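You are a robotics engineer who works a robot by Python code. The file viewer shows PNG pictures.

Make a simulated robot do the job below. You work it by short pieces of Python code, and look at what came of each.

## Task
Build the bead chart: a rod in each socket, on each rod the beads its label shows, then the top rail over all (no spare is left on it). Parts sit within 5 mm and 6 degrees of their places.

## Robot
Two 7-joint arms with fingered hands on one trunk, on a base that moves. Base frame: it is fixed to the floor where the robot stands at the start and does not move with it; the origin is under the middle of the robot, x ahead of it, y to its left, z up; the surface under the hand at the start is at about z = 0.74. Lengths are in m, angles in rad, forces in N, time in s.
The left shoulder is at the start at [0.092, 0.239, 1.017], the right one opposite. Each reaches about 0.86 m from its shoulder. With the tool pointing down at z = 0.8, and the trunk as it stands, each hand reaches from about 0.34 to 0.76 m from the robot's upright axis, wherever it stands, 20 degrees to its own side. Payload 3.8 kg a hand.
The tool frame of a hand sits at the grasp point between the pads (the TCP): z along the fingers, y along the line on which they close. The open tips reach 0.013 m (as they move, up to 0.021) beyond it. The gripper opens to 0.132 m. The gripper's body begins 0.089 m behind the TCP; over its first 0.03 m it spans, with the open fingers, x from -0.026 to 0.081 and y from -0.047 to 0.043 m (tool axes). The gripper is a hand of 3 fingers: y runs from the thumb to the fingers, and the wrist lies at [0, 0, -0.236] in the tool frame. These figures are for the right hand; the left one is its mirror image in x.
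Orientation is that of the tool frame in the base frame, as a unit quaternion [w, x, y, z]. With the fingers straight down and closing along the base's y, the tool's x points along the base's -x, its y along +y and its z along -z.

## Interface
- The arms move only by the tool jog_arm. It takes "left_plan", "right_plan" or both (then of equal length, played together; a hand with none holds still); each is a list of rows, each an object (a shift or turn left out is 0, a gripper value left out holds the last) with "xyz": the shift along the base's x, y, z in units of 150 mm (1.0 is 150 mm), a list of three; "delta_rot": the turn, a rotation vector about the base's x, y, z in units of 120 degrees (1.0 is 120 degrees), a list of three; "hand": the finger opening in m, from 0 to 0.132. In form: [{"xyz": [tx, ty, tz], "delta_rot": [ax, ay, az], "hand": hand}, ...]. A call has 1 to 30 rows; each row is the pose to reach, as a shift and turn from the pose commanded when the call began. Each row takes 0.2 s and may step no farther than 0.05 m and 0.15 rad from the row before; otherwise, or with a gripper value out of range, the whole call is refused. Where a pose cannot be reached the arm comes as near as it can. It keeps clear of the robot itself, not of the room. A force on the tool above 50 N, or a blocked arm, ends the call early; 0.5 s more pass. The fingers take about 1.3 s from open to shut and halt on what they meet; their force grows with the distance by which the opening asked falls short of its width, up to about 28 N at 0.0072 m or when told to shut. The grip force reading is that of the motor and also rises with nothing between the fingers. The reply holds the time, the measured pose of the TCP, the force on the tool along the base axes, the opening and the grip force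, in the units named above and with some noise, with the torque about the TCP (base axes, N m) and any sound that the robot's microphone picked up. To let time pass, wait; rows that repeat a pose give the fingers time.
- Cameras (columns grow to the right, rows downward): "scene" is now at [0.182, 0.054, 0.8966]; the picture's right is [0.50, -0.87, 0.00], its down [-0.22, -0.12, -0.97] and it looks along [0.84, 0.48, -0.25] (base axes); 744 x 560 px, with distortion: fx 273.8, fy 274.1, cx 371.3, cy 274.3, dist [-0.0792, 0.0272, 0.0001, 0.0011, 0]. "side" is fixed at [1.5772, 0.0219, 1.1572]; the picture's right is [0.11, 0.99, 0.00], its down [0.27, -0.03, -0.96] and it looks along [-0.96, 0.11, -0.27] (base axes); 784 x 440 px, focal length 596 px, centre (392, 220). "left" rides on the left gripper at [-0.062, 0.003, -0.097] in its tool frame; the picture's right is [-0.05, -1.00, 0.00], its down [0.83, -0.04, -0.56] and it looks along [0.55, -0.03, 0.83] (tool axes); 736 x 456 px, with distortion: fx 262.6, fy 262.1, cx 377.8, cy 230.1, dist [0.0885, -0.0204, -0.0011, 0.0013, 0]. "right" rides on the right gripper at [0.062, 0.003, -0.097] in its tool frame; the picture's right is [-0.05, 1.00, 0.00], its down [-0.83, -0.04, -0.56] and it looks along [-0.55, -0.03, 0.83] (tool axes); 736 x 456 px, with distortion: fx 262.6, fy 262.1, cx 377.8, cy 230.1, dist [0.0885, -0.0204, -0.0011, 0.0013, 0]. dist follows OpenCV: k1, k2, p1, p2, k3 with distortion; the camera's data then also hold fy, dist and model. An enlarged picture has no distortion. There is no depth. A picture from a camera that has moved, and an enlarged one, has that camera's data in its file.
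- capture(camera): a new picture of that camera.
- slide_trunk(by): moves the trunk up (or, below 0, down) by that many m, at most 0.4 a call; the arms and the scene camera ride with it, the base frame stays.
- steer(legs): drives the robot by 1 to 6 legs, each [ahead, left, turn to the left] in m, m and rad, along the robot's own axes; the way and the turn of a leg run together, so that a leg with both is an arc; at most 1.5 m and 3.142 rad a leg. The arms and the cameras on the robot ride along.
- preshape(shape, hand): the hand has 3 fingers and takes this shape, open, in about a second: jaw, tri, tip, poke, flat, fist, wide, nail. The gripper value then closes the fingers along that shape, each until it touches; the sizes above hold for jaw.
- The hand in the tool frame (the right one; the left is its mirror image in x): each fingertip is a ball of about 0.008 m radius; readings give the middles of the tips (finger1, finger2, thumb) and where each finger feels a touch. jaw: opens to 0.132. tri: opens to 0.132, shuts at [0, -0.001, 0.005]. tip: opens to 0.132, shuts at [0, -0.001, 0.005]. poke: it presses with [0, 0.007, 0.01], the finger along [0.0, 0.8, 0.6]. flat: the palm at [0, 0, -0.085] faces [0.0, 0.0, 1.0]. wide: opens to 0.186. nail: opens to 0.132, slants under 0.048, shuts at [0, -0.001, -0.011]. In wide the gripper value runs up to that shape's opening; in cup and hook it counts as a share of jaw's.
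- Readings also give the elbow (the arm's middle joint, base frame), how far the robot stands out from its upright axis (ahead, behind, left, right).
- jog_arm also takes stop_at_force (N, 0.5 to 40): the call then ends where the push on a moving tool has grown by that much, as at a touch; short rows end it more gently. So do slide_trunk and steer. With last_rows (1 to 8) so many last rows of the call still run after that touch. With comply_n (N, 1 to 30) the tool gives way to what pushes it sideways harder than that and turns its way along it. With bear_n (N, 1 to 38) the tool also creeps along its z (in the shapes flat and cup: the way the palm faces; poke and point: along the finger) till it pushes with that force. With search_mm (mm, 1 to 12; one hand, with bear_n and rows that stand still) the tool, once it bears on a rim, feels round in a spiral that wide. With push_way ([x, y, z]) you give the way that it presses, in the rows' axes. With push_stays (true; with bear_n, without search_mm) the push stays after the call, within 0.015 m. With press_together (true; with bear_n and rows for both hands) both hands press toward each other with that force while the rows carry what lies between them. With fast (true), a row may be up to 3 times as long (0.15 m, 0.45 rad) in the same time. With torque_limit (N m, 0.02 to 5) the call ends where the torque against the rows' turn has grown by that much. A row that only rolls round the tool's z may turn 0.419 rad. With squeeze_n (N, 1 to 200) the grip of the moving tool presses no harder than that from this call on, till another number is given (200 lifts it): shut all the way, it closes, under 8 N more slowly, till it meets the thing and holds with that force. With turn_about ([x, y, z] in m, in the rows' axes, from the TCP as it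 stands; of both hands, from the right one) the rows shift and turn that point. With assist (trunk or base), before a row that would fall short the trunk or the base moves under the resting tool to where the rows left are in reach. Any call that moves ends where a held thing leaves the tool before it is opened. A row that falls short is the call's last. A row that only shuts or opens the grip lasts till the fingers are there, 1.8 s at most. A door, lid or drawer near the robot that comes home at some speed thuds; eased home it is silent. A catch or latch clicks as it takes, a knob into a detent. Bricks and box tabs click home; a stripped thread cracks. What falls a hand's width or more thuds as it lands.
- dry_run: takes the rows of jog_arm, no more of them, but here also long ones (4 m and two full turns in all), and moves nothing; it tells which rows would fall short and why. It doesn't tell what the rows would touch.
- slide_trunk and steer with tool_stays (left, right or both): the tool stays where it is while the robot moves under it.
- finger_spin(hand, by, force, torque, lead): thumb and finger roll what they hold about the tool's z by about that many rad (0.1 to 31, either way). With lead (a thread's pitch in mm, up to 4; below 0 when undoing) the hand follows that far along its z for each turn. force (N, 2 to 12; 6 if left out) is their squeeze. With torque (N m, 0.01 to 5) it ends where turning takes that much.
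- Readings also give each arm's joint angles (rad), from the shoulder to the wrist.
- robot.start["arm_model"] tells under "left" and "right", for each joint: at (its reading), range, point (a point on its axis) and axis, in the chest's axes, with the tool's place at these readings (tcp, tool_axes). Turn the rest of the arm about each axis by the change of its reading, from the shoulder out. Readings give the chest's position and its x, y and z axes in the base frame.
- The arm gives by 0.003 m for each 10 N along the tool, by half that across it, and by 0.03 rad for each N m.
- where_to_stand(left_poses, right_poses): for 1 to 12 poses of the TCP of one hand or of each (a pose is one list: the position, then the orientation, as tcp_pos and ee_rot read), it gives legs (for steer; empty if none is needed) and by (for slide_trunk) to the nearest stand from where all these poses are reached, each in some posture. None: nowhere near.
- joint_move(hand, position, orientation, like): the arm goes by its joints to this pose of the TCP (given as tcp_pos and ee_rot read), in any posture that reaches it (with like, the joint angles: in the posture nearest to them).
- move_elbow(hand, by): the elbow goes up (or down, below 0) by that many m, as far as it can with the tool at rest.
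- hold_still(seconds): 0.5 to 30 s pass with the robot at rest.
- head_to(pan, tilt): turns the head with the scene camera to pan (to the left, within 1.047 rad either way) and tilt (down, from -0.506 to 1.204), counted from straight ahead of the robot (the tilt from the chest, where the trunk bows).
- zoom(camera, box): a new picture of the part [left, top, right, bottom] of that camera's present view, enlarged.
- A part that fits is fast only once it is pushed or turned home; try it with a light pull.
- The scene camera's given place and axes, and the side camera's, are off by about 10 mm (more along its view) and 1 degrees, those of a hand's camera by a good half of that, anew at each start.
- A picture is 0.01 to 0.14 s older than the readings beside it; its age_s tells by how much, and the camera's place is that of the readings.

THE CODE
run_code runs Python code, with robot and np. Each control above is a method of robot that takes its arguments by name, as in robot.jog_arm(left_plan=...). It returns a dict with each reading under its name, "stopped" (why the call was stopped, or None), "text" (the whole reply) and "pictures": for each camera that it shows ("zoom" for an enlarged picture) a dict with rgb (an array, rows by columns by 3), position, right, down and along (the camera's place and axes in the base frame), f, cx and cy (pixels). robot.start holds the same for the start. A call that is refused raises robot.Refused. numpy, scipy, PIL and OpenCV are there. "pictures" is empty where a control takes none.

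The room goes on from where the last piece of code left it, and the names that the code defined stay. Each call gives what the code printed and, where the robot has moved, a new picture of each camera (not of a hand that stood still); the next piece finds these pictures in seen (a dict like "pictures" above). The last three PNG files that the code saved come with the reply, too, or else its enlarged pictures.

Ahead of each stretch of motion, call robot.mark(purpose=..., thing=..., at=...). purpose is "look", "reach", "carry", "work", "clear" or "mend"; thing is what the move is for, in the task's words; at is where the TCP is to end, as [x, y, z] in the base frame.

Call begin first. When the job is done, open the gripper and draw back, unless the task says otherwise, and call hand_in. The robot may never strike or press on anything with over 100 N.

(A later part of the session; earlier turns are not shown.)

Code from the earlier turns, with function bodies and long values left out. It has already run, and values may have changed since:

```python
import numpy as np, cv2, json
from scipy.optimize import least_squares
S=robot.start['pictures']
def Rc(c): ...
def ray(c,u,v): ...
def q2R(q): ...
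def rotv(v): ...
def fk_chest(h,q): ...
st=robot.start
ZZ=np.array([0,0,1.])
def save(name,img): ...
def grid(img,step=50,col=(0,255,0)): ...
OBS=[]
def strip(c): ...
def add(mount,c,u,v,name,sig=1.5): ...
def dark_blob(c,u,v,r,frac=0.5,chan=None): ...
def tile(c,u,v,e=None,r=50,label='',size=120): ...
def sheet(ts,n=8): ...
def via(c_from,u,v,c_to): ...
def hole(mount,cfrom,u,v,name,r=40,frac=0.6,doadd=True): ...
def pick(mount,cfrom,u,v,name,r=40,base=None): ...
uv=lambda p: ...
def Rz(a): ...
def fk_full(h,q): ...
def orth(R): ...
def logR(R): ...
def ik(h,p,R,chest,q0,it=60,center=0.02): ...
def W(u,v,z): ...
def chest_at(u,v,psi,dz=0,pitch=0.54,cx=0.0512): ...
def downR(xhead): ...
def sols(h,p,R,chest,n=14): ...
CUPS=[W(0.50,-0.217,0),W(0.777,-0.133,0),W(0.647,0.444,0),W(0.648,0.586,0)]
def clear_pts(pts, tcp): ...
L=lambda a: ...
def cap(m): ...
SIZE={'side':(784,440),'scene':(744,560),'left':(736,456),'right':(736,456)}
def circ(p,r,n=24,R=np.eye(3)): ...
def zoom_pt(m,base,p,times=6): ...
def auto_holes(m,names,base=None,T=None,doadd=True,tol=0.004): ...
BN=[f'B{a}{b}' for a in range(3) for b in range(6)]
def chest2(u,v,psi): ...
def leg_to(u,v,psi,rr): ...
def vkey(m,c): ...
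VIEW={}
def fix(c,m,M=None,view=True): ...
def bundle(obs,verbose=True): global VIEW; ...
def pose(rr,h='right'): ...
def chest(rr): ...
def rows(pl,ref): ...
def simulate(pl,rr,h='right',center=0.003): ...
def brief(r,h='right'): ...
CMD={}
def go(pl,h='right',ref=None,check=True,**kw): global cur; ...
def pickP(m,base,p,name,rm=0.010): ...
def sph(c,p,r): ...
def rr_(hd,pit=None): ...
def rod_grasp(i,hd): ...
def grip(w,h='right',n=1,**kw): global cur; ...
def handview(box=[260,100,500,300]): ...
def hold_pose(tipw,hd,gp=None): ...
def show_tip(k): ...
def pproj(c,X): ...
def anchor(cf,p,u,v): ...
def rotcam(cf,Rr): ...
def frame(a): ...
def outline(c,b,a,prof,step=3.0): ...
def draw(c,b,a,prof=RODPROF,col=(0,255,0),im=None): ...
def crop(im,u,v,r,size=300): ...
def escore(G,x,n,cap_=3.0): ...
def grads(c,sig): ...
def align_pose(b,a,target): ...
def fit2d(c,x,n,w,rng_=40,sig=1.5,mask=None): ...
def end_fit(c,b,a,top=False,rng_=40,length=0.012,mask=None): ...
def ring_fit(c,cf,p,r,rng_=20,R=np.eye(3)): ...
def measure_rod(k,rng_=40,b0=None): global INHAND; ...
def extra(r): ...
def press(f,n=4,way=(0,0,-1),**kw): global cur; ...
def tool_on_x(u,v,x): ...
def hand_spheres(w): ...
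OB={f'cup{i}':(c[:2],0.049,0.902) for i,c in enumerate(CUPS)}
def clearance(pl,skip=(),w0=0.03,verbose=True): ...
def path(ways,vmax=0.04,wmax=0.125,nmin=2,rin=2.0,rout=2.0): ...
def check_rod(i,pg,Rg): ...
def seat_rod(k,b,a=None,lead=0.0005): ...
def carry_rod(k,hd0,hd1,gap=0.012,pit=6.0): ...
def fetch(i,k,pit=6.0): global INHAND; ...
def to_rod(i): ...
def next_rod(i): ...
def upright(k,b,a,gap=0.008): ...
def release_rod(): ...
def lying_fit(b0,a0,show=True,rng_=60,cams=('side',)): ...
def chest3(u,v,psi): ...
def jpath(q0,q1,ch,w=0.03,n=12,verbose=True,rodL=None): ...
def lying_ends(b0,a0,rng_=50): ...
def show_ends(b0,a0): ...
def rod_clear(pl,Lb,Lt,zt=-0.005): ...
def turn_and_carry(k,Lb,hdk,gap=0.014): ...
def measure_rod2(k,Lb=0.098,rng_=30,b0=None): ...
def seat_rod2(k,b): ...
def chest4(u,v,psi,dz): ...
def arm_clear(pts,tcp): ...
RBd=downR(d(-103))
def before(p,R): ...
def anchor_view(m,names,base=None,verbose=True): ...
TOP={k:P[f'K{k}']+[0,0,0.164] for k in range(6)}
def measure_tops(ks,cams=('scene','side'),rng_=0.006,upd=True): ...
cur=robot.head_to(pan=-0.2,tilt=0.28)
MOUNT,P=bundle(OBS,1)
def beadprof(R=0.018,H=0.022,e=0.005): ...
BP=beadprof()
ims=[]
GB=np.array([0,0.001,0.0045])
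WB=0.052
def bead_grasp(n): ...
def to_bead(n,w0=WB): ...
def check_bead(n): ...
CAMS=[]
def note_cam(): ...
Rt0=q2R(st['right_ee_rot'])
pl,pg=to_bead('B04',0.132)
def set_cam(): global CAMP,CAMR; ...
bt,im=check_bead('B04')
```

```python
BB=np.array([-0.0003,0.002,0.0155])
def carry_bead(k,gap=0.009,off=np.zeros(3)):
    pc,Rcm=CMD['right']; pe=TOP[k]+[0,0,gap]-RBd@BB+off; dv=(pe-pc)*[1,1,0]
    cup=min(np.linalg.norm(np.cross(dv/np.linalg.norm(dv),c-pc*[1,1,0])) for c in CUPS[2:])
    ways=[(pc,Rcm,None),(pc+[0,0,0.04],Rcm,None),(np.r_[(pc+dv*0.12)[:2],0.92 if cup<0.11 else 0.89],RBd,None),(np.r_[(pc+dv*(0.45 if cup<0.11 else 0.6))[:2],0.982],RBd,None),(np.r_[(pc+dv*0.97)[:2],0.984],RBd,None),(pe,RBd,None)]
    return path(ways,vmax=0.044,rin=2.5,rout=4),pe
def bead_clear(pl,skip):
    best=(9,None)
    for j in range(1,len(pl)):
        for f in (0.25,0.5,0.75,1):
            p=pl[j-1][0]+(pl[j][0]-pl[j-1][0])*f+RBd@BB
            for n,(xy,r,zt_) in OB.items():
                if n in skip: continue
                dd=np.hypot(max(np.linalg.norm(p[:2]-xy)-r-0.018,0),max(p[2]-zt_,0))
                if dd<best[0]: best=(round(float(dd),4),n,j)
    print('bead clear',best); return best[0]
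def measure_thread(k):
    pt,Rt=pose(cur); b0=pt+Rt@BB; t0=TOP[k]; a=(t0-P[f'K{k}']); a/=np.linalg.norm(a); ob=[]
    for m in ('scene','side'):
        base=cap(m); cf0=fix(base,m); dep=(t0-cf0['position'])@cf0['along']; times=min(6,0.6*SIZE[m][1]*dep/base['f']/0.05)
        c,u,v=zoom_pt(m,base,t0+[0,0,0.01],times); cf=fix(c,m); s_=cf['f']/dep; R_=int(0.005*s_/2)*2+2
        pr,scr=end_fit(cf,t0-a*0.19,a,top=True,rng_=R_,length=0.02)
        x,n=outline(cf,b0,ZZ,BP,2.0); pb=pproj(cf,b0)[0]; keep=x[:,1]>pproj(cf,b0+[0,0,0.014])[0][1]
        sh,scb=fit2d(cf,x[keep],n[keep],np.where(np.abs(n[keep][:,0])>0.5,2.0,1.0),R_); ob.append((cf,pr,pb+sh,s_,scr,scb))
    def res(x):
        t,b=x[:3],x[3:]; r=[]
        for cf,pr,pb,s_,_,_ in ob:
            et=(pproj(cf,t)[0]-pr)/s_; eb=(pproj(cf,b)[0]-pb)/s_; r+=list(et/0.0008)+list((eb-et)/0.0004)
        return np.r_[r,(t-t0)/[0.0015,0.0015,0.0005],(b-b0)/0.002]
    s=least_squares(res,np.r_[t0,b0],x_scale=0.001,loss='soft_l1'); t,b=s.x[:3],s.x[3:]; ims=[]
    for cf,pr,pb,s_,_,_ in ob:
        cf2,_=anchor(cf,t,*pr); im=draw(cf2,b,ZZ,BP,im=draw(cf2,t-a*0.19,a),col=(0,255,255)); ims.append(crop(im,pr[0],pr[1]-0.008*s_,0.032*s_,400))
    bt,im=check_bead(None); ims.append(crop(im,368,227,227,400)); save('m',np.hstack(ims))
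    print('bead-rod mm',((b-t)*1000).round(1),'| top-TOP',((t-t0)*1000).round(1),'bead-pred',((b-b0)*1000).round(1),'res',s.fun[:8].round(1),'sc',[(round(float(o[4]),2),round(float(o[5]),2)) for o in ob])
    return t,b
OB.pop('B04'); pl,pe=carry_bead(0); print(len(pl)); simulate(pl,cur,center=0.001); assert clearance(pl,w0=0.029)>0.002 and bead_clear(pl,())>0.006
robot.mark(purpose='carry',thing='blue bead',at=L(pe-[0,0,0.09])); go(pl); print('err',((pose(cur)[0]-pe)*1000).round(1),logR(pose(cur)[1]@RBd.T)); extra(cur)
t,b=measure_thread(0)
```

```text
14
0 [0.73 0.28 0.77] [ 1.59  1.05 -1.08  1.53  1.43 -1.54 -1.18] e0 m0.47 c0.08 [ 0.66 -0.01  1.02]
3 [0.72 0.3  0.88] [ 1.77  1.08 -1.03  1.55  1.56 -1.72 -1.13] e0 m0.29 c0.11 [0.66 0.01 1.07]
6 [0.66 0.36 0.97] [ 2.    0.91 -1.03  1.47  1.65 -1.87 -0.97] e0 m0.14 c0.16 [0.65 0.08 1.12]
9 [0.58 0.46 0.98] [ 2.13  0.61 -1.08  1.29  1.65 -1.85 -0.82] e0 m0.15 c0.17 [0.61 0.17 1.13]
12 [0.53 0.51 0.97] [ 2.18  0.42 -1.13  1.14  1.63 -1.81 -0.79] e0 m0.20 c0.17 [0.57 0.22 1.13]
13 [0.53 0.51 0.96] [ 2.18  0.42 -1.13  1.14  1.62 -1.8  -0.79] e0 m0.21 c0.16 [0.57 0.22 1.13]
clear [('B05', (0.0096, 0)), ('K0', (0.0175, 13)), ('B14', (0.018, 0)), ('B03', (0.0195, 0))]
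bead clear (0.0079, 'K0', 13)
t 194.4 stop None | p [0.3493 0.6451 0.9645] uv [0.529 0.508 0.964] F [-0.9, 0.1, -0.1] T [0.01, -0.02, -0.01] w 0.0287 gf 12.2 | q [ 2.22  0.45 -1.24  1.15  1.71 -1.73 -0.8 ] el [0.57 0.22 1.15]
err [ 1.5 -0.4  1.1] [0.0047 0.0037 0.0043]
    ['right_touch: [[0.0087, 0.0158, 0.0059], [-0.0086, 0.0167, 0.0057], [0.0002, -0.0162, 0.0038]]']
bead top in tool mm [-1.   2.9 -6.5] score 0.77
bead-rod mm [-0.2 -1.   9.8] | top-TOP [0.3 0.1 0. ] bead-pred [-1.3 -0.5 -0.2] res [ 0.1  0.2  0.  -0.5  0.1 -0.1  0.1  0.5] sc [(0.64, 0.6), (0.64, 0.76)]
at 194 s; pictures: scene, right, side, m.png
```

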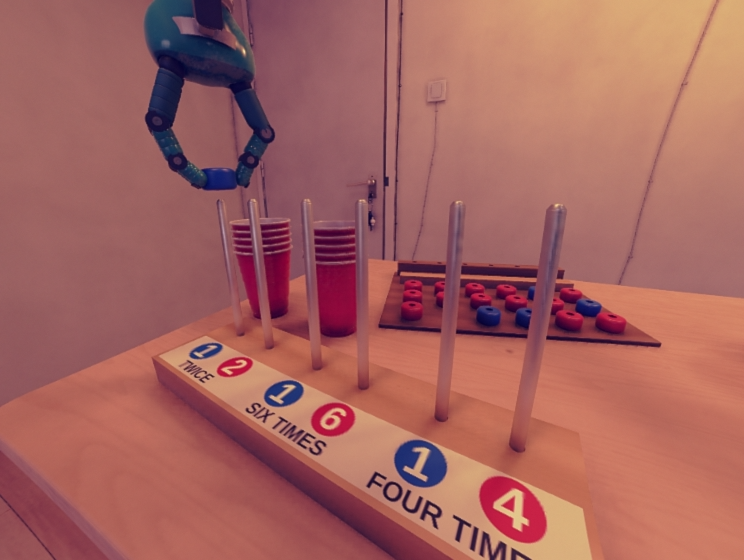

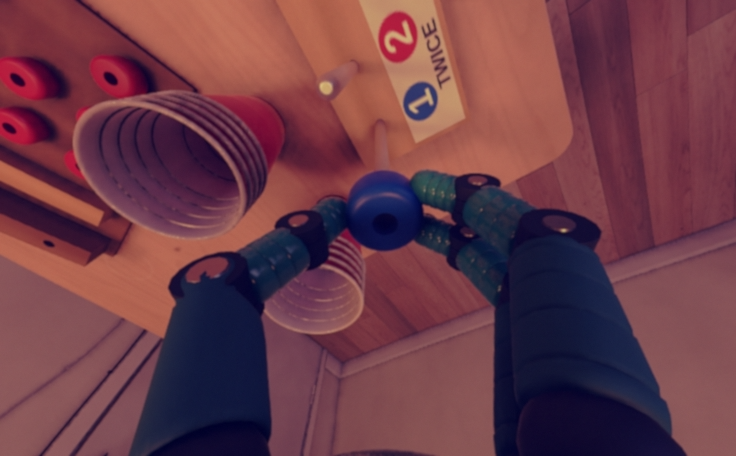

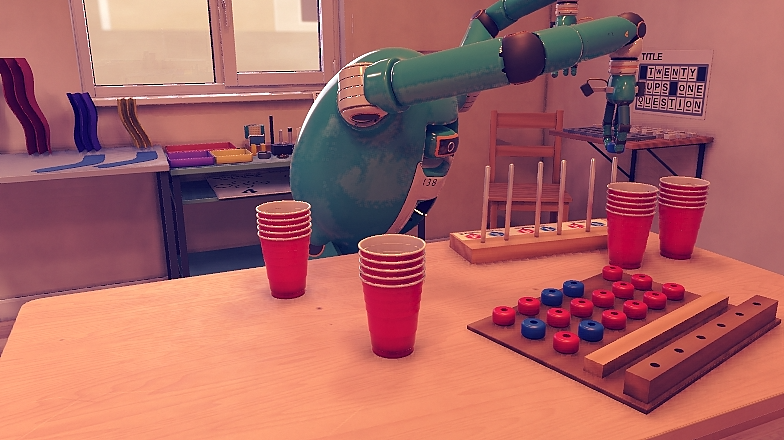

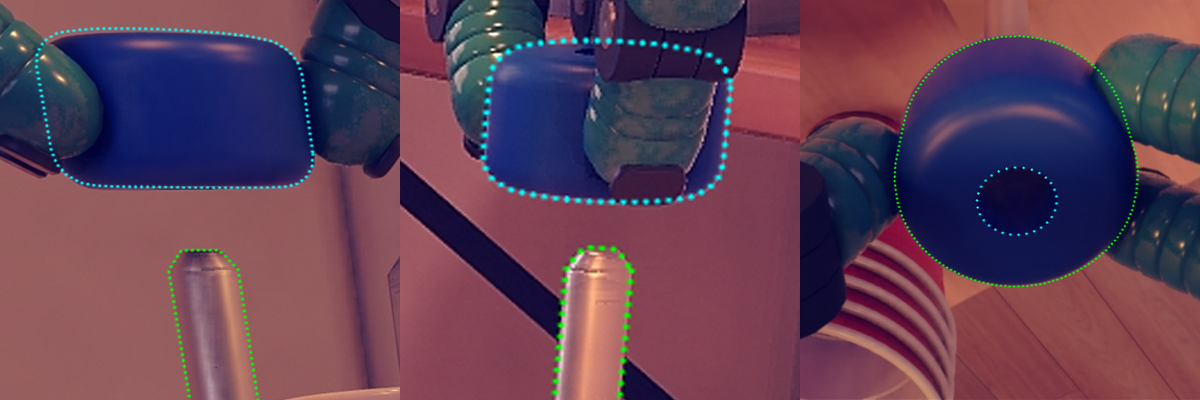

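```python
COUNT={k:0 for k in range(6)}
def thread(k,t,b,colour='bead'):
    pc,Rcm=CMD['right']; gap=b[2]-t[2]; pn=pc+(t-b)*[1,1,0]
    pl=[(pc+(pn-pc)*f-[0,0,dz],Rcm,None) for f,dz in ((0.8,gap*0.35),(1,gap*0.75))]+[(pn-[0,0,gap+dz],Rcm,None) for dz in (0.002,0.006,0.011)]
    go(pl,stop_at_force=3)
    if cur['stopped']: extra(cur); return False
    pc=CMD['right'][0]; zb=t[2]-0.011                       # bead's bottom now
    rest=P[f'K{k}'][2]+0.022*COUNT[k]; zend=max(t[2]-0.070-0.0155,rest+0.002)
    ax=(P[f'K{k}']+[-0.0003,-0.0002,0]-t)*[1,1,0]
    pe=pc+ax+[0,0,zend-zb]
    pl=path([(pc,Rcm,None),(pc+ax*0.9+[0,0,(zend-zb)*0.5],Rcm,None),(pe,Rcm,None)],vmax=0.022,rin=1.5,rout=2)
    assert clearance(pl,skip=(f'K{k}',),w0=0.046,verbose=False)>0.004
    go(pl)
    if cur['stopped'] or np.linalg.norm(cur['right_wrist_force'])>4: extra(cur); return False
    return True
def release_bead(k):
    pc,Rcm=CMD['right']; pe=np.r_[pc[:2],0.968]
    robot.mark(purpose='clear',thing='bead',at=L(pe))
    go([(pc,Rcm,0.046)]+path([(pc,Rcm,0.046),(pe,Rcm,0.05)],vmax=0.035,rin=2,rout=1)); extra(cur); COUNT[k]+=1
if thread(0,t,b):
    save('a',cap('scene')['rgb'][100:400,100:500]); release_bead(0)
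```

```text
t 195.9 stop None | p [0.3492 0.6465 0.9422] uv [0.529 0.51  0.942] F [-0.1, 0.5, -0.8] T [0.0, 0.02, 0.01] w 0.0287 gf 11.9 | q [ 2.19  0.45 -1.24  1.17  1.69 -1.7  -0.78] el [0.57 0.22 1.13]
t 197.3 stop None | p [0.3483 0.6447 0.8684] uv [0.528 0.508 0.868] F [0.0, -0.7, -0.2] T [0.0, 0.02, -0.02] w 0.0287 gf 11.3 | q [ 2.07  0.44 -1.31  1.23  1.62 -1.58 -0.76] el [0.58 0.21 1.1 ]
t 199.8 stop None | p [0.3477 0.6452 0.9702] uv [0.527 0.509 0.97 ] F [0.8, 0.2, -0.6] T [0.0, -0.01, -0.01] w 0.0489 gf 0.0 | q [ 2.22  0.44 -1.23  1.14  1.71 -1.74 -0.8 ] el [0.57 0.21 1.15]
    []
at 200 s; pictures: scene, right, side, a.png
```

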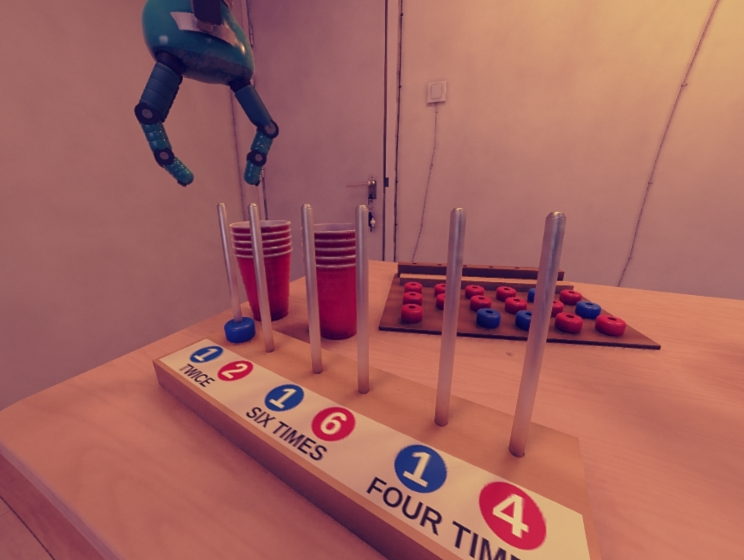

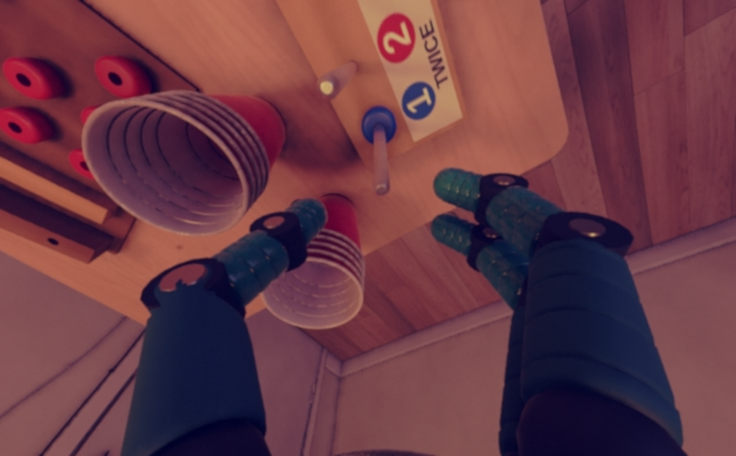

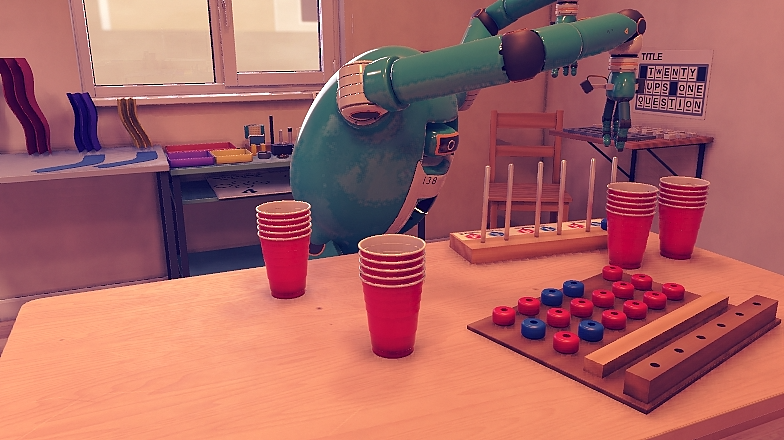

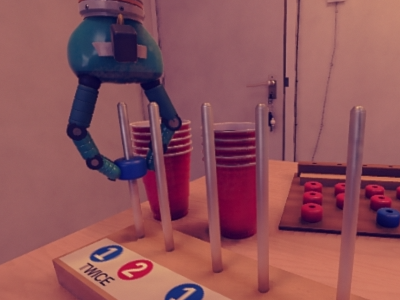

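```python
import inspect
print({k:np.round(v,4).tolist() for k,v in P.items()})
print(TOP, COUNT)
print(brief(cur))
```

```text
{'tip0right2': [0.3707, -0.075, 1.073], 'tip0right1': [0.3834, 0.0741, 1.0715], 'tip0left2': [0.3083, 0.353, 1.0625], 'tip0left0': [0.3203, 0.5015, 1.0617], 'B00': [0.7351, 0.2895, 0.7712], 'B01': [0.7034, 0.3404, 0.7712], 'B02': [0.6712, 0.391, 0.7712], 'B03': [0.6399, 0.4418, 0.7712], 'B04': [0.6083, 0.4927, 0.7712], 'B05': [0.5769, 0.5439, 0.7712], 'B10': [0.7843, 0.3201, 0.7712], 'B11': [0.7527, 0.371, 0.7712], 'B12': [0.721, 0.4219, 0.7712], 'B13': [0.6893, 0.4728, 0.7712], 'B14': [0.6577, 0.5237, 0.7712], 'B15': [0.6261, 0.5744, 0.7712], 'B20': [0.8335, 0.3507, 0.7712], 'B21': [0.8017, 0.4015, 0.7712], 'B22': [0.7701, 0.4524, 0.7712], 'B23': [0.7385, 0.5033, 0.7712], 'B24': [0.7069, 0.5542, 0.7712], 'B25': [0.6752, 0.6051, 0.7712], 'K0': [0.3462, 0.6464, 0.7751], 'K1': [0.3563, 0.5923, 0.7751], 'K2': [0.3695, 0.521, 0.7751], 'K3': [0.3796, 0.467, 0.7751], 'K4': [0.3929, 0.3958, 0.7751], 'K5': [0.403, 0.3417, 0.7751], 'RB0': [0.688, -0.0198, 0.7408], 'RB1': [0.7058, -0.077, 0.7408], 'RB2': [0.7237, -0.1341, 0.7408], 'RB3': [0.7409, -0.1914, 0.7408], 'RB4': [0.7588, -0.2487, 0.7408], 'RB5': [0.7765, -0.3057, 0.7408], 'RT0': [0.688, -0.0198, 0.9304], 'RT1': [0.7058, -0.077, 0.9304], 'RT2': [0.7237, -0.1341, 0.9304], 'RT3': [0.7409, -0.1914, 0.9304], 'RT4': [0.7588, -0.2487, 0.9304], 'RT5': [0.7765, -0.3057, 0.9304], 'tip1tip0': [0.6442, -0.0429, 0.9501], 'tip1tip1': [0.6325, -0.0424, 0.9286], 'tip1tip2': [0.6391, 0.0102, 0.9405]}
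{0: array([0.3459, 0.6462, 0.9389]), 1: array([0.356 , 0.5921, 0.9389]), 2: array([0.3692, 0.5208, 0.9389]), 3: array([0.3793, 0.4668, 0.9389]), 4: array([0.3952, 0.3993, 0.9389]), 5: array([0.406 , 0.3467, 0.9389])} {0: 1, 1: 0, 2: 0, 3: 0, 4: 0, 5: 0}
t 199.8 stop None | p [0.3477 0.6452 0.9702] uv [0.527 0.509 0.97 ] F [0.8, 0.2, -0.6] T [0.0, -0.01, -0.01] w 0.0489 gf 0.0 | q [ 2.22  0.44 -1.23  1.14  1.71 -1.74 -0.8 ] el [0.57 0.21 1.15]
None
at 200 s; pictures: none, as the robot has not moved
```

```python
pl,pg=to_bead('B05'); print(len(pl),clearance(pl)); simulate(pl,cur,center=0.001)
for p,R,g in pl: print(np.round(uv(p),3),g)
a=cap('scene'); b=cap('side')
from PIL import Image
Image.fromarray(a['rgb']).save('sc.png'); Image.fromarray(b['rgb']).save('sd.png')
```

```text
clear [('cup2', (0.0039, 8)), ('B05', (0.0091, 11)), ('B15', (0.014, 12)), ('B14', (0.0166, 12))]
13 0.0039
0 [0.54 0.5  0.97] [ 2.21  0.46 -1.23  1.15  1.71 -1.74 -0.81] e0 m0.27 c0.17 [0.57 0.21 1.15]
3 [0.62 0.43 0.97] [ 2.14  0.73 -1.21  1.31  1.72 -1.76 -0.92] e0 m0.25 c0.16 [0.62 0.14 1.15]
6 [0.69 0.36 0.92] [ 2.    0.94 -1.23  1.4   1.67 -1.68 -1.09] e0 m0.33 c0.11 [0.65 0.07 1.12]
9 [0.72 0.34 0.81] [ 1.81  0.95 -1.29  1.4   1.56 -1.49 -1.14] e0 m0.51 c0.04 [0.66 0.05 1.07]
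12 [0.72 0.34 0.76] [ 1.75  0.91 -1.31  1.37  1.51 -1.42 -1.15] e0 m0.58 c0.03 [0.65 0.05 1.05]
[0.535 0.503 0.97 ] 0.052
[0.557 0.484 0.973] 0.052
[0.587 0.457 0.975] 0.052
[0.617 0.43  0.975] 0.052
[0.646 0.405 0.965] 0.052
[0.672 0.381 0.947] 0.052
[0.695 0.361 0.92 ] 0.052
[0.706 0.351 0.884] 0.052
[0.713 0.345 0.845] 0.052
[0.716 0.342 0.81 ] 0.052
[0.716 0.342 0.785] 0.052
[0.716 0.342 0.77 ] 0.052
[0.716 0.342 0.765] 0.052
at 200 s; pictures: sc.png, sd.png
```

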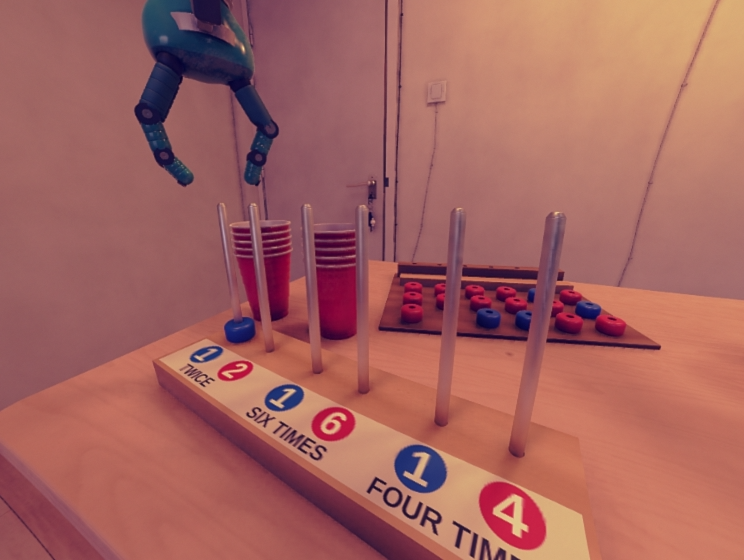

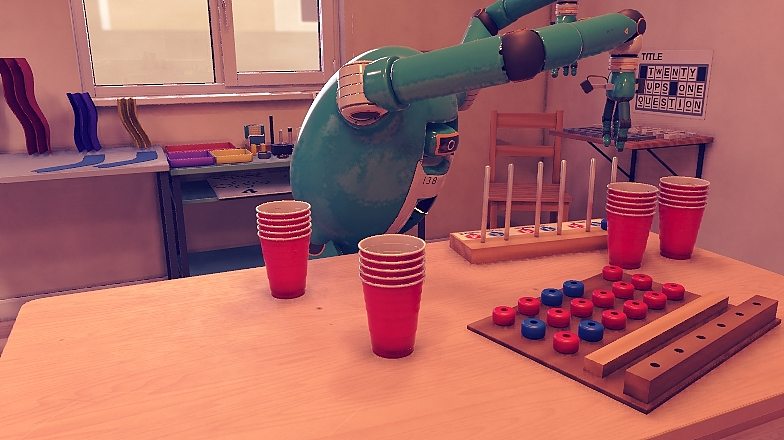

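```python
def clr_at(n,hd,w=WB):
    R=downR(np.radians(hd)) if abs(downR(np.radians(-103))-RBd).max()<1e-3 else downR(hd)
    pg=P[n]-[0,0,0.011]-R@GB
    pl=[(pg+[0,0,z],R,w) for z in (0.14,0.1,0.06,0.03,0)]
    best={}
    for p,R,g in pl:
        hs=hand_spheres(g); X=p+hs[:,:3]@R.T
        for m,(xy,r,zt_) in OB.items():
            if m==n: continue
            dd=np.hypot(np.maximum(np.linalg.norm(X[:,:2]-xy,axis=1)-r,0),np.maximum(X[:,2]-zt_,0))-hs[:,3]
            best[m]=min(best.get(m,9),round(float(dd.min()),4))
    return sorted(best.items(),key=lambda kv:kv[1])[:3]
for hd in (-125,-115,-108,-103,-97,-90,-80): print(hd,clr_at('B05',hd),clr_at('B15',hd))
print(OB.keys())
```

```text
-125 [('cup2', 0.009), ('B14', 0.0209), ('B15', 0.0278)] [('B14', 0.0026), ('B05', 0.0165), ('B24', 0.0208)]
-115 [('cup2', 0.0077), ('B14', 0.0178), ('B15', 0.0215)] [('B14', 0.0084), ('B05', 0.0105), ('B24', 0.0177)]
-108 [('cup2', 0.0084), ('B14', 0.0167), ('B15', 0.0171)] [('B05', 0.0062), ('B14', 0.0125), ('B24', 0.0167)]
-103 [('cup2', 0.0097), ('B15', 0.014), ('B14', 0.0166)] [('B05', 0.0029), ('B25', 0.0141), ('B14', 0.0155)]
-97 [('B15', 0.0105), ('cup2', 0.0121), ('B14', 0.0171)] [('B05', -0.0008), ('B25', 0.0106), ('B24', 0.017)]
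-90 [('B15', 0.0061), ('cup2', 0.0159), ('B14', 0.0186)] [('B05', -0.0045), ('B25', 0.0062), ('B24', 0.0185)]
-80 [('B15', 0.0003), ('B14', 0.0222), ('cup2', 0.0227)] [('B05', -0.0079), ('B25', 0.0004), ('B24', 0.0221)]
dict_keys(['cup0', 'cup1', 'cup2', 'cup3', 'K0', 'K1', 'K2', 'K3', 'K4', 'K5', 'B00', 'B01', 'B02', 'B03', 'B05', 'B10', 'B11', 'B12', 'B13', 'B14', 'B15', 'B20', 'B21', 'B22', 'B23', 'B24', 'B25'])
at 200 s; pictures: none, as the robot has not moved
```

```python
def bulge(p,lim=0.15):
    c=min(CUPS,key=lambda c:np.linalg.norm((p-c)[:2])); dv=(p-c)*[1,1,0]; D=np.linalg.norm(dv)
    return dv/D*max(0,lim-D)*0.45
def to_bead(n,w0=WB):
    pc,Rcm=CMD['right']; pg=bead_grasp(n); dv=(pg-pc)*[1,1,0]; bl=bulge(pg)
    cup=min(np.linalg.norm(np.cross(dv/np.linalg.norm(dv),c-pc*[1,1,0])) for c in CUPS[2:])
    ways=[(pc,Rcm,w0)]
    if np.linalg.norm(bl)>0.002:
        ways+=[(np.r_[(pc+dv*0.55+bl*0.5)[:2],0.968],RBd,WB),(np.r_[(pg+bl)[:2],0.90],RBd,WB),(np.r_[(pg+bl*0.5)[:2],0.835],RBd,WB)]
    else:
        ways+=[(np.r_[(pc+dv*0.45)[:2],0.970 if cup<0.11 else 0.962],RBd,WB),(np.r_[(pc+dv*0.9)[:2],0.905 if cup<0.11 else 0.88],RBd,WB)]
    ways+=[(pg+[0,0,0.034],RBd,WB),(pg,RBd,WB)]
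    return path(ways,vmax=0.044,rin=2,rout=4),pg
def carry_bead(k,gap=0.009,off=np.zeros(3)):
    pc,Rcm=CMD['right']; pe=TOP[k]+[0,0,gap]-RBd@BB+off; dv=(pe-pc)*[1,1,0]; bl=bulge(pc)
    cup=min(np.linalg.norm(np.cross(dv/np.linalg.norm(dv),c-pc*[1,1,0])) for c in CUPS[2:])
    ways=[(pc,Rcm,None),(pc+[0,0,0.035],Rcm,None)]
    if np.linalg.norm(bl)>0.002: ways+=[(np.r_[(pc+bl*0.5)[:2],0.89],RBd,None),(np.r_[(pc+dv*0.45)[:2],0.978],RBd,None)]
    else: ways+=[(np.r_[(pc+dv*0.12)[:2],0.915 if cup<0.11 else 0.89],RBd,None),(np.r_[(pc+dv*(0.5 if cup<0.11 else 0.6))[:2],0.978],RBd,None)]
    ways+=[(np.r_[(pc+dv*0.97)[:2],0.981],RBd,None),(pe,RBd,None)]
    return path(ways,vmax=0.044,rin=2.5,rout=4),pe
def pick_bead(n,colour):
    pl,pg=to_bead(n); c=clearance(pl); assert c>0.004,c
    robot.mark(purpose='reach',thing=colour+' bead',at=L(pg)); go(pl)
    if cur['stopped']: extra(cur); return False
    grip(0.0,squeeze_n=12); extra(cur)
    ok=0.026<cur['right_gripper_width']<0.037 if 'right_gripper_width' in cur else True
    return ok
print([k for k in cur.keys()])
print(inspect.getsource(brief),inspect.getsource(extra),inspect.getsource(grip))
pl,pg=to_bead('B05'); print(clearance(pl))
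for p,R,g in pl: print(np.round(uv(p),3),g)
```

```text
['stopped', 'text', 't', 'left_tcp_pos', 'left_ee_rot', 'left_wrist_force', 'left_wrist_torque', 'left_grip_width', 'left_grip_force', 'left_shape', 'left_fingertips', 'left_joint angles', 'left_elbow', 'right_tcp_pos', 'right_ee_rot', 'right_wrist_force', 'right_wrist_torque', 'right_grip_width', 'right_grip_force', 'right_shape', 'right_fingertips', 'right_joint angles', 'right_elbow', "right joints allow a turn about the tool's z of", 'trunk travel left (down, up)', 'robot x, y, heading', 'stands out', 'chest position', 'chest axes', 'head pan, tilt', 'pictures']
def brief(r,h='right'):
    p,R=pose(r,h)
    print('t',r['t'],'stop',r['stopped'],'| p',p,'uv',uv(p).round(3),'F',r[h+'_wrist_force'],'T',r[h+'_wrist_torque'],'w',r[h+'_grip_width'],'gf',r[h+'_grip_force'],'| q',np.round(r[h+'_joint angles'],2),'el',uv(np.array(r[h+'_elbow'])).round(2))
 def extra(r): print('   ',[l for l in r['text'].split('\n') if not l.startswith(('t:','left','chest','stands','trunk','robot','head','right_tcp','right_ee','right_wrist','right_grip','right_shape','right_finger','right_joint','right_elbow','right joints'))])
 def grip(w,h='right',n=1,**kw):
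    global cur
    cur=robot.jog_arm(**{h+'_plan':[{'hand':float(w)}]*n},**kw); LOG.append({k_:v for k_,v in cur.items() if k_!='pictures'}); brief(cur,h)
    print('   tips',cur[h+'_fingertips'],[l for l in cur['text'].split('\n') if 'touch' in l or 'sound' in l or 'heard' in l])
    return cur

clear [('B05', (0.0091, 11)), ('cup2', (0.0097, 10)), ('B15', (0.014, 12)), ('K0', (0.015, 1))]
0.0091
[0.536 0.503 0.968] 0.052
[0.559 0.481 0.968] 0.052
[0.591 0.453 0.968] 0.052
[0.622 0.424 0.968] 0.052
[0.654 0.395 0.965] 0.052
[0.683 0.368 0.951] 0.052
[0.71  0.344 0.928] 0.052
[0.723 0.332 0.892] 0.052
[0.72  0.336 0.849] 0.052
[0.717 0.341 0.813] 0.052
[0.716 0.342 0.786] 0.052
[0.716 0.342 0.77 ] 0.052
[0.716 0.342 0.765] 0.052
at 200 s; pictures: none, as the robot has not moved
```

```python
def pick_bead(n,colour):
    pl,pg=to_bead(n); c=clearance(pl); assert c>0.004,c
    robot.mark(purpose='reach',thing=colour+' bead',at=L(pg)); go(pl)
    if cur['stopped'] or np.linalg.norm(cur['right_wrist_force'])>3: extra(cur); return False
    grip(0.0,squeeze_n=12)
    tc=cur.get('right_touch'); ok=0.026<cur['right_grip_width']<0.033 and tc is not None and all(t is not None for t in tc)
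    bt,im=check_bead(n); save('g',im); print('grip ok',ok)
    return ok
ok=pick_bead('B05','red')
```

```text
clear [('B05', (0.0091, 11)), ('cup2', (0.0097, 10)), ('B15', (0.014, 12)), ('K0', (0.015, 1))]
t 202.8 stop None | p [0.5795 0.5432 0.7649] uv [0.717 0.341 0.765] F [-0.3, -0.7, -0.6] T [0.01, 0.02, 0.0] w 0.0517 gf 0.0 | q [ 1.75  0.92 -1.3   1.38  1.51 -1.43 -1.15] el [0.65 0.05 1.04]
t 204.7 stop None | p [0.5795 0.5432 0.7653] uv [0.717 0.341 0.765] F [-0.1, -1.1, -0.5] T [0.03, 0.01, -0.03] w 0.0275 gf 11.3 | q [ 1.75  0.92 -1.3   1.38  1.51 -1.43 -1.15] el [0.66 0.05 1.04]
   tips [[0.0117, 0.021, 0.0049], [-0.0108, 0.0223, 0.0051], [-0.0004, -0.0217, 0.004]] ['right_touch: [[0.0091, 0.0158, 0.0044], [-0.0089, 0.0165, 0.0055], [-0.0007, -0.0157, 0.004]]']
bead top in tool mm [-1.1  2.7 -5.9] score 0.71
grip ok True
at 205 s; pictures: scene, right, side, g.png
```

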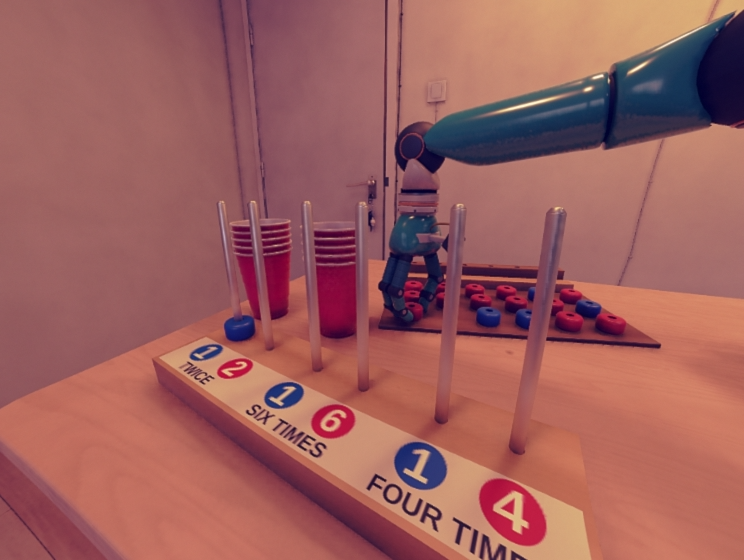

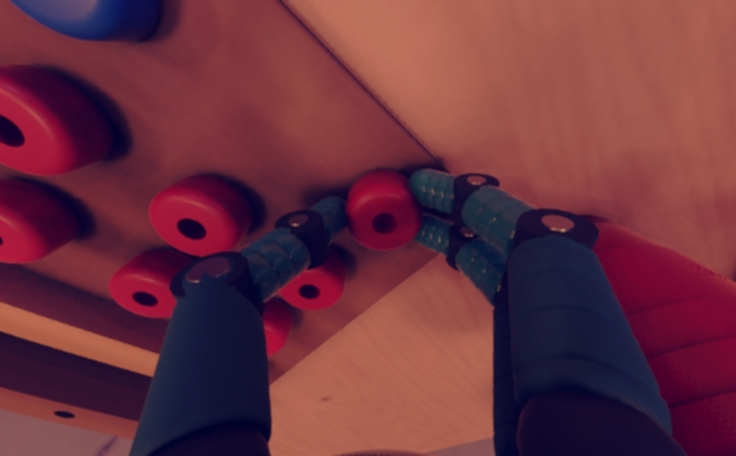

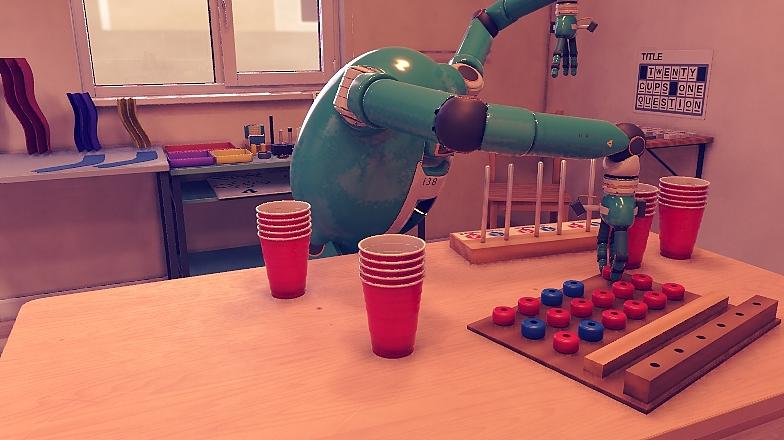

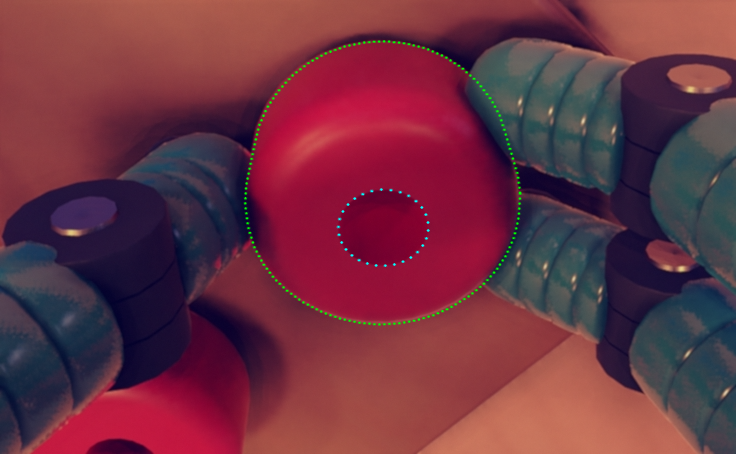

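```python
def bring_bead(n,k,colour):
    OB.pop(n,None); pl,pe=carry_bead(k); c=clearance(pl,w0=0.029); bc=bead_clear(pl,()); assert c>0.004 and bc>0.006,(c,bc)
    robot.mark(purpose='carry',thing=colour+' bead',at=L(pe-[0,0,0.09])); go(pl)
    if cur['stopped']: extra(cur); return None,None
    return measure_thread(k)
t,b=bring_bead('B05',1,'red')
```

```text
clear [('cup2', (0.014, 0)), ('K1', (0.0175, 12)), ('B15', (0.0175, 0)), ('B14', (0.028, 0))]
bead clear (0.0079, 'K1', 12)
t 207.7 stop None | p [0.3599 0.5912 0.9639] uv [0.523 0.454 0.964] F [0.4, -0.3, -0.5] T [-0.02, -0.03, 0.0] w 0.0275 gf 11.9 | q [ 2.19  0.62 -1.22  1.46  1.76 -1.72 -0.66] el [0.61 0.17 1.15]
bead top in tool mm [-1.   2.4 -6.5] score 0.84
bead-rod mm [1.  0.2 8.6] | top-TOP [ 0.2 -0.  -0. ] bead-pred [-0.8  0.3 -0.9] res [ 0.2  0.2 -0.  -1.2  0.1 -0.6 -0.   1.1] sc [(0.56, 0.67), (0.59, 0.79)]
at 208 s; pictures: scene, right, side, m.png
```

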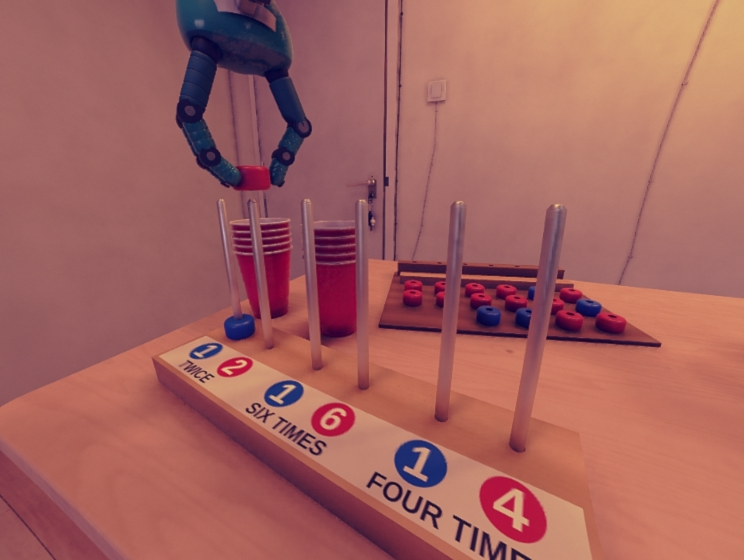

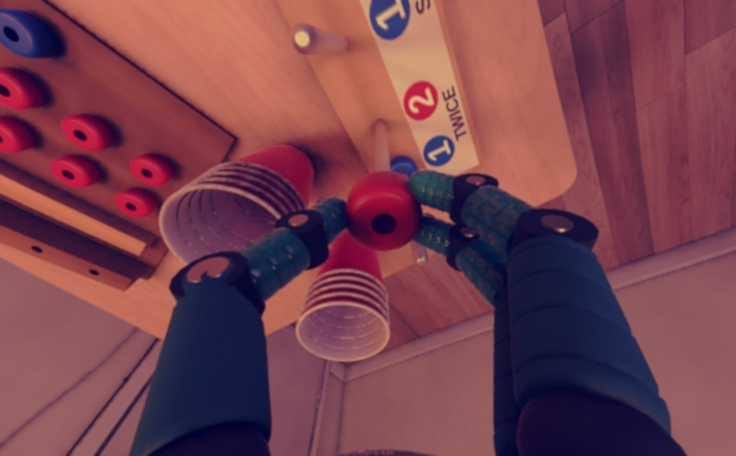

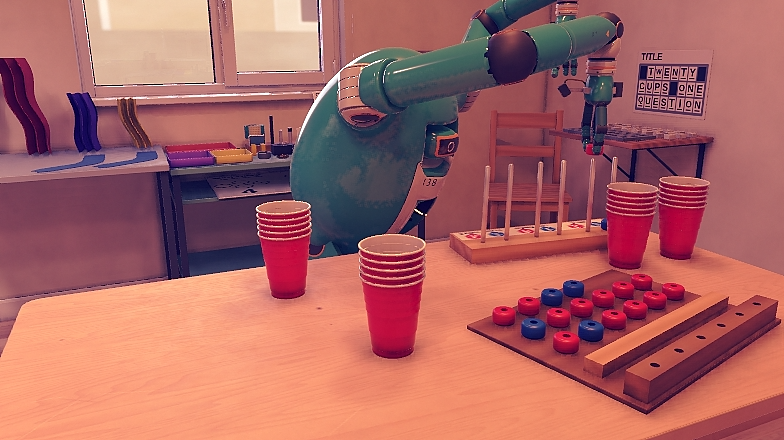

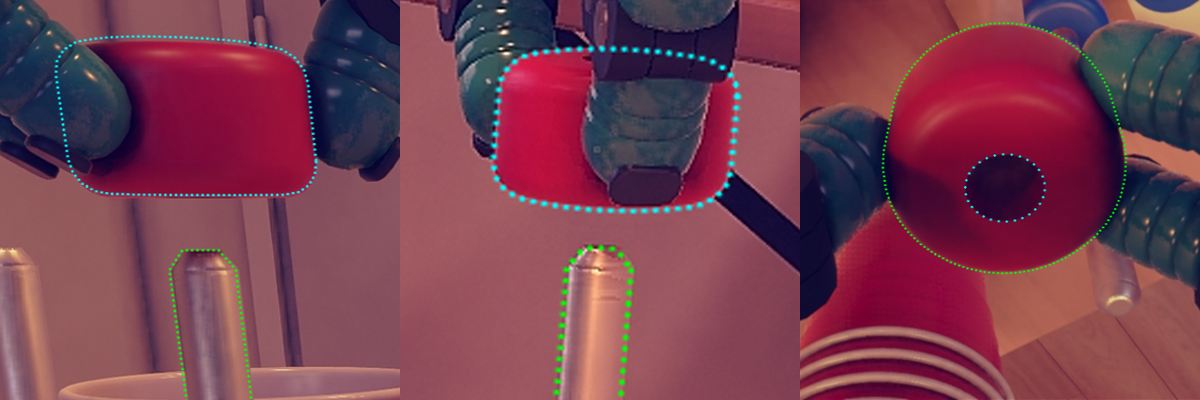

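```python
if thread(1,t,b):
    release_bead(1)
    ok=pick_bead('B15','red')
```

```text
t 209.2 stop None | p [0.3585 0.5908 0.9438] uv [0.521 0.454 0.944] F [0.1, -0.1, 0.8] T [0.01, 0.0, 0.01] w 0.0275 gf 11.6 | q [ 2.15  0.62 -1.23  1.49  1.73 -1.69 -0.64] el [0.6  0.17 1.14]
t 210.8 stop None | p [0.3583 0.5899 0.8689] uv [0.521 0.453 0.869] F [-1.1, 0.2, 0.9] T [-0.04, -0.04, 0.03] w 0.0275 gf 11.8 | q [ 2.05  0.61 -1.3   1.54  1.63 -1.58 -0.62] el [0.61 0.17 1.1 ]
t 213.3 stop None | p [0.357  0.5916 0.9706] uv [0.52  0.455 0.971] F [0.5, -0.8, 0.1] T [0.0, -0.01, -0.01] w 0.0487 gf 0.0 | q [ 2.18  0.61 -1.21  1.46  1.75 -1.73 -0.65] el [0.6  0.17 1.15]
    []
clear [('B15', (0.0091, 11)), ('B25', (0.0141, 12)), ('B14', (0.0155, 12)), ('K1', (0.0162, 1))]
t 216.3 stop None | p [0.6274 0.5745 0.7654] uv [0.772 0.357 0.765] F [-0.5, 0.3, 0.5] T [-0.01, 0.03, 0.0] w 0.0513 gf 0.0 | q [ 1.78  0.8  -1.29  1.04  1.53 -1.44 -1.38] el [0.65 0.09 1.04]
t 217.9 stop None | p [0.6275 0.5744 0.7657] uv [0.772 0.356 0.766] F [0.1, 0.4, 0.1] T [0.01, -0.02, 0.01] w 0.0276 gf 11.7 | q [ 1.78  0.8  -1.29  1.04  1.53 -1.44 -1.38] el [0.65 0.09 1.04]
   tips [[0.0118, 0.0212, 0.0048], [-0.0124, 0.0222, 0.0048], [-0.0003, -0.0221, 0.0035]] ['right_touch: [[0.0089, 0.0164, 0.0049], [-0.009, 0.017, 0.0052], [-0.0012, -0.0162, 0.0038]]']
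bead top in tool mm [-0.8  2.7 -5.5] score 0.73
grip ok True
at 218 s; pictures: scene, right, side, g.png
```

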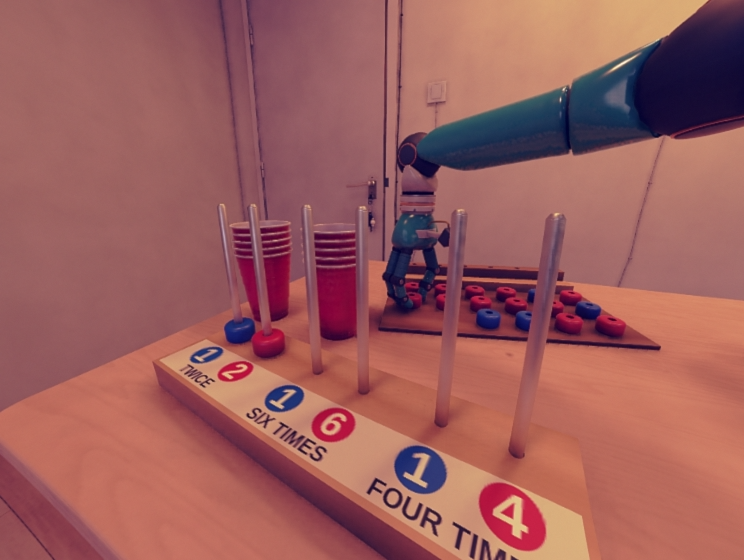

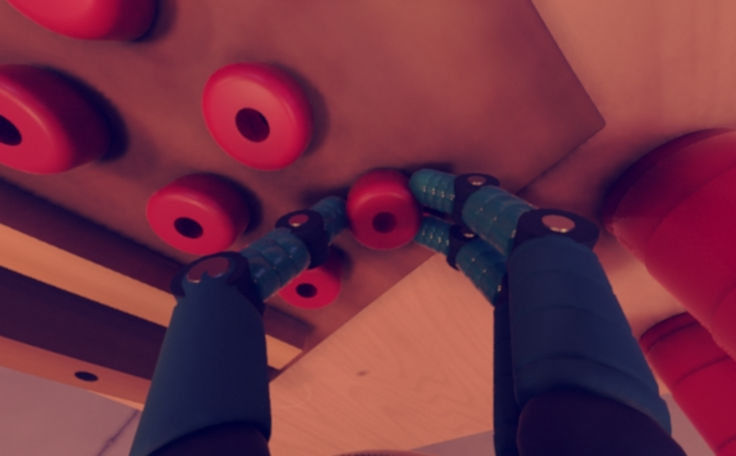

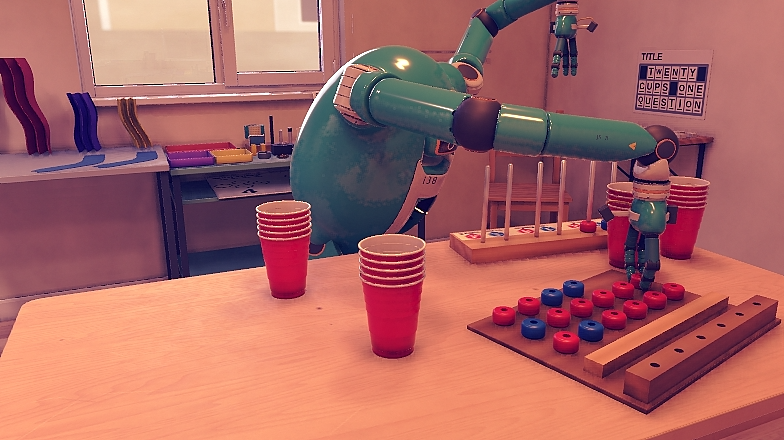

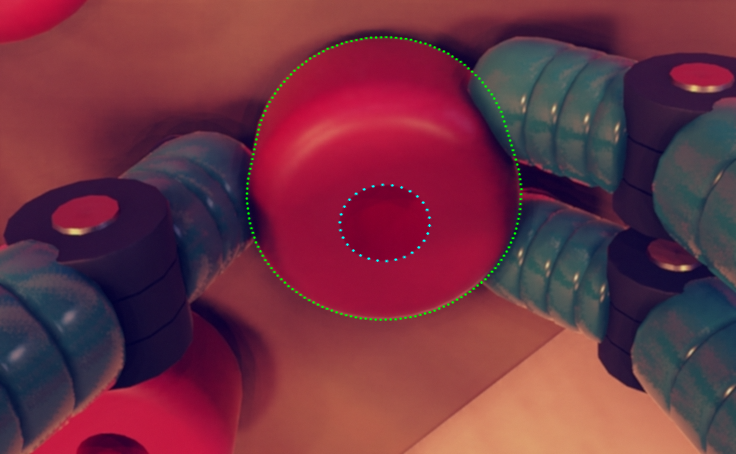

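```python
t,b=bring_bead('B15',1,'red')
```

```text
clear [('K1', (0.0175, 12)), ('B25', (0.0176, 0)), ('B14', (0.0194, 0)), ('B24', (0.0282, 0))]
bead clear (0.0079, 'K1', 12)
t 220.9 stop None | p [0.3572 0.5893 0.9654] uv [0.519 0.453 0.965] F [-0.2, 0.5, -0.3] T [-0.02, -0.01, -0.02] w 0.0277 gf 12.0 | q [ 2.17  0.62 -1.21  1.47  1.74 -1.72 -0.65] el [0.6  0.17 1.15]
bead top in tool mm [-0.5  2.5 -6.5] score 0.82
bead-rod mm [-0.4 -1.6  9.6] | top-TOP [-0.3 -0.1 -0. ] bead-pred [ 0.1  0.3 -1.4] res [ 0.2  0.3 -0.1 -0.8  0.1 -0.7 -0.1  0.7] sc [(0.56, 0.69), (0.59, 0.76)]
at 221 s; pictures: scene, right, side, m.png
```

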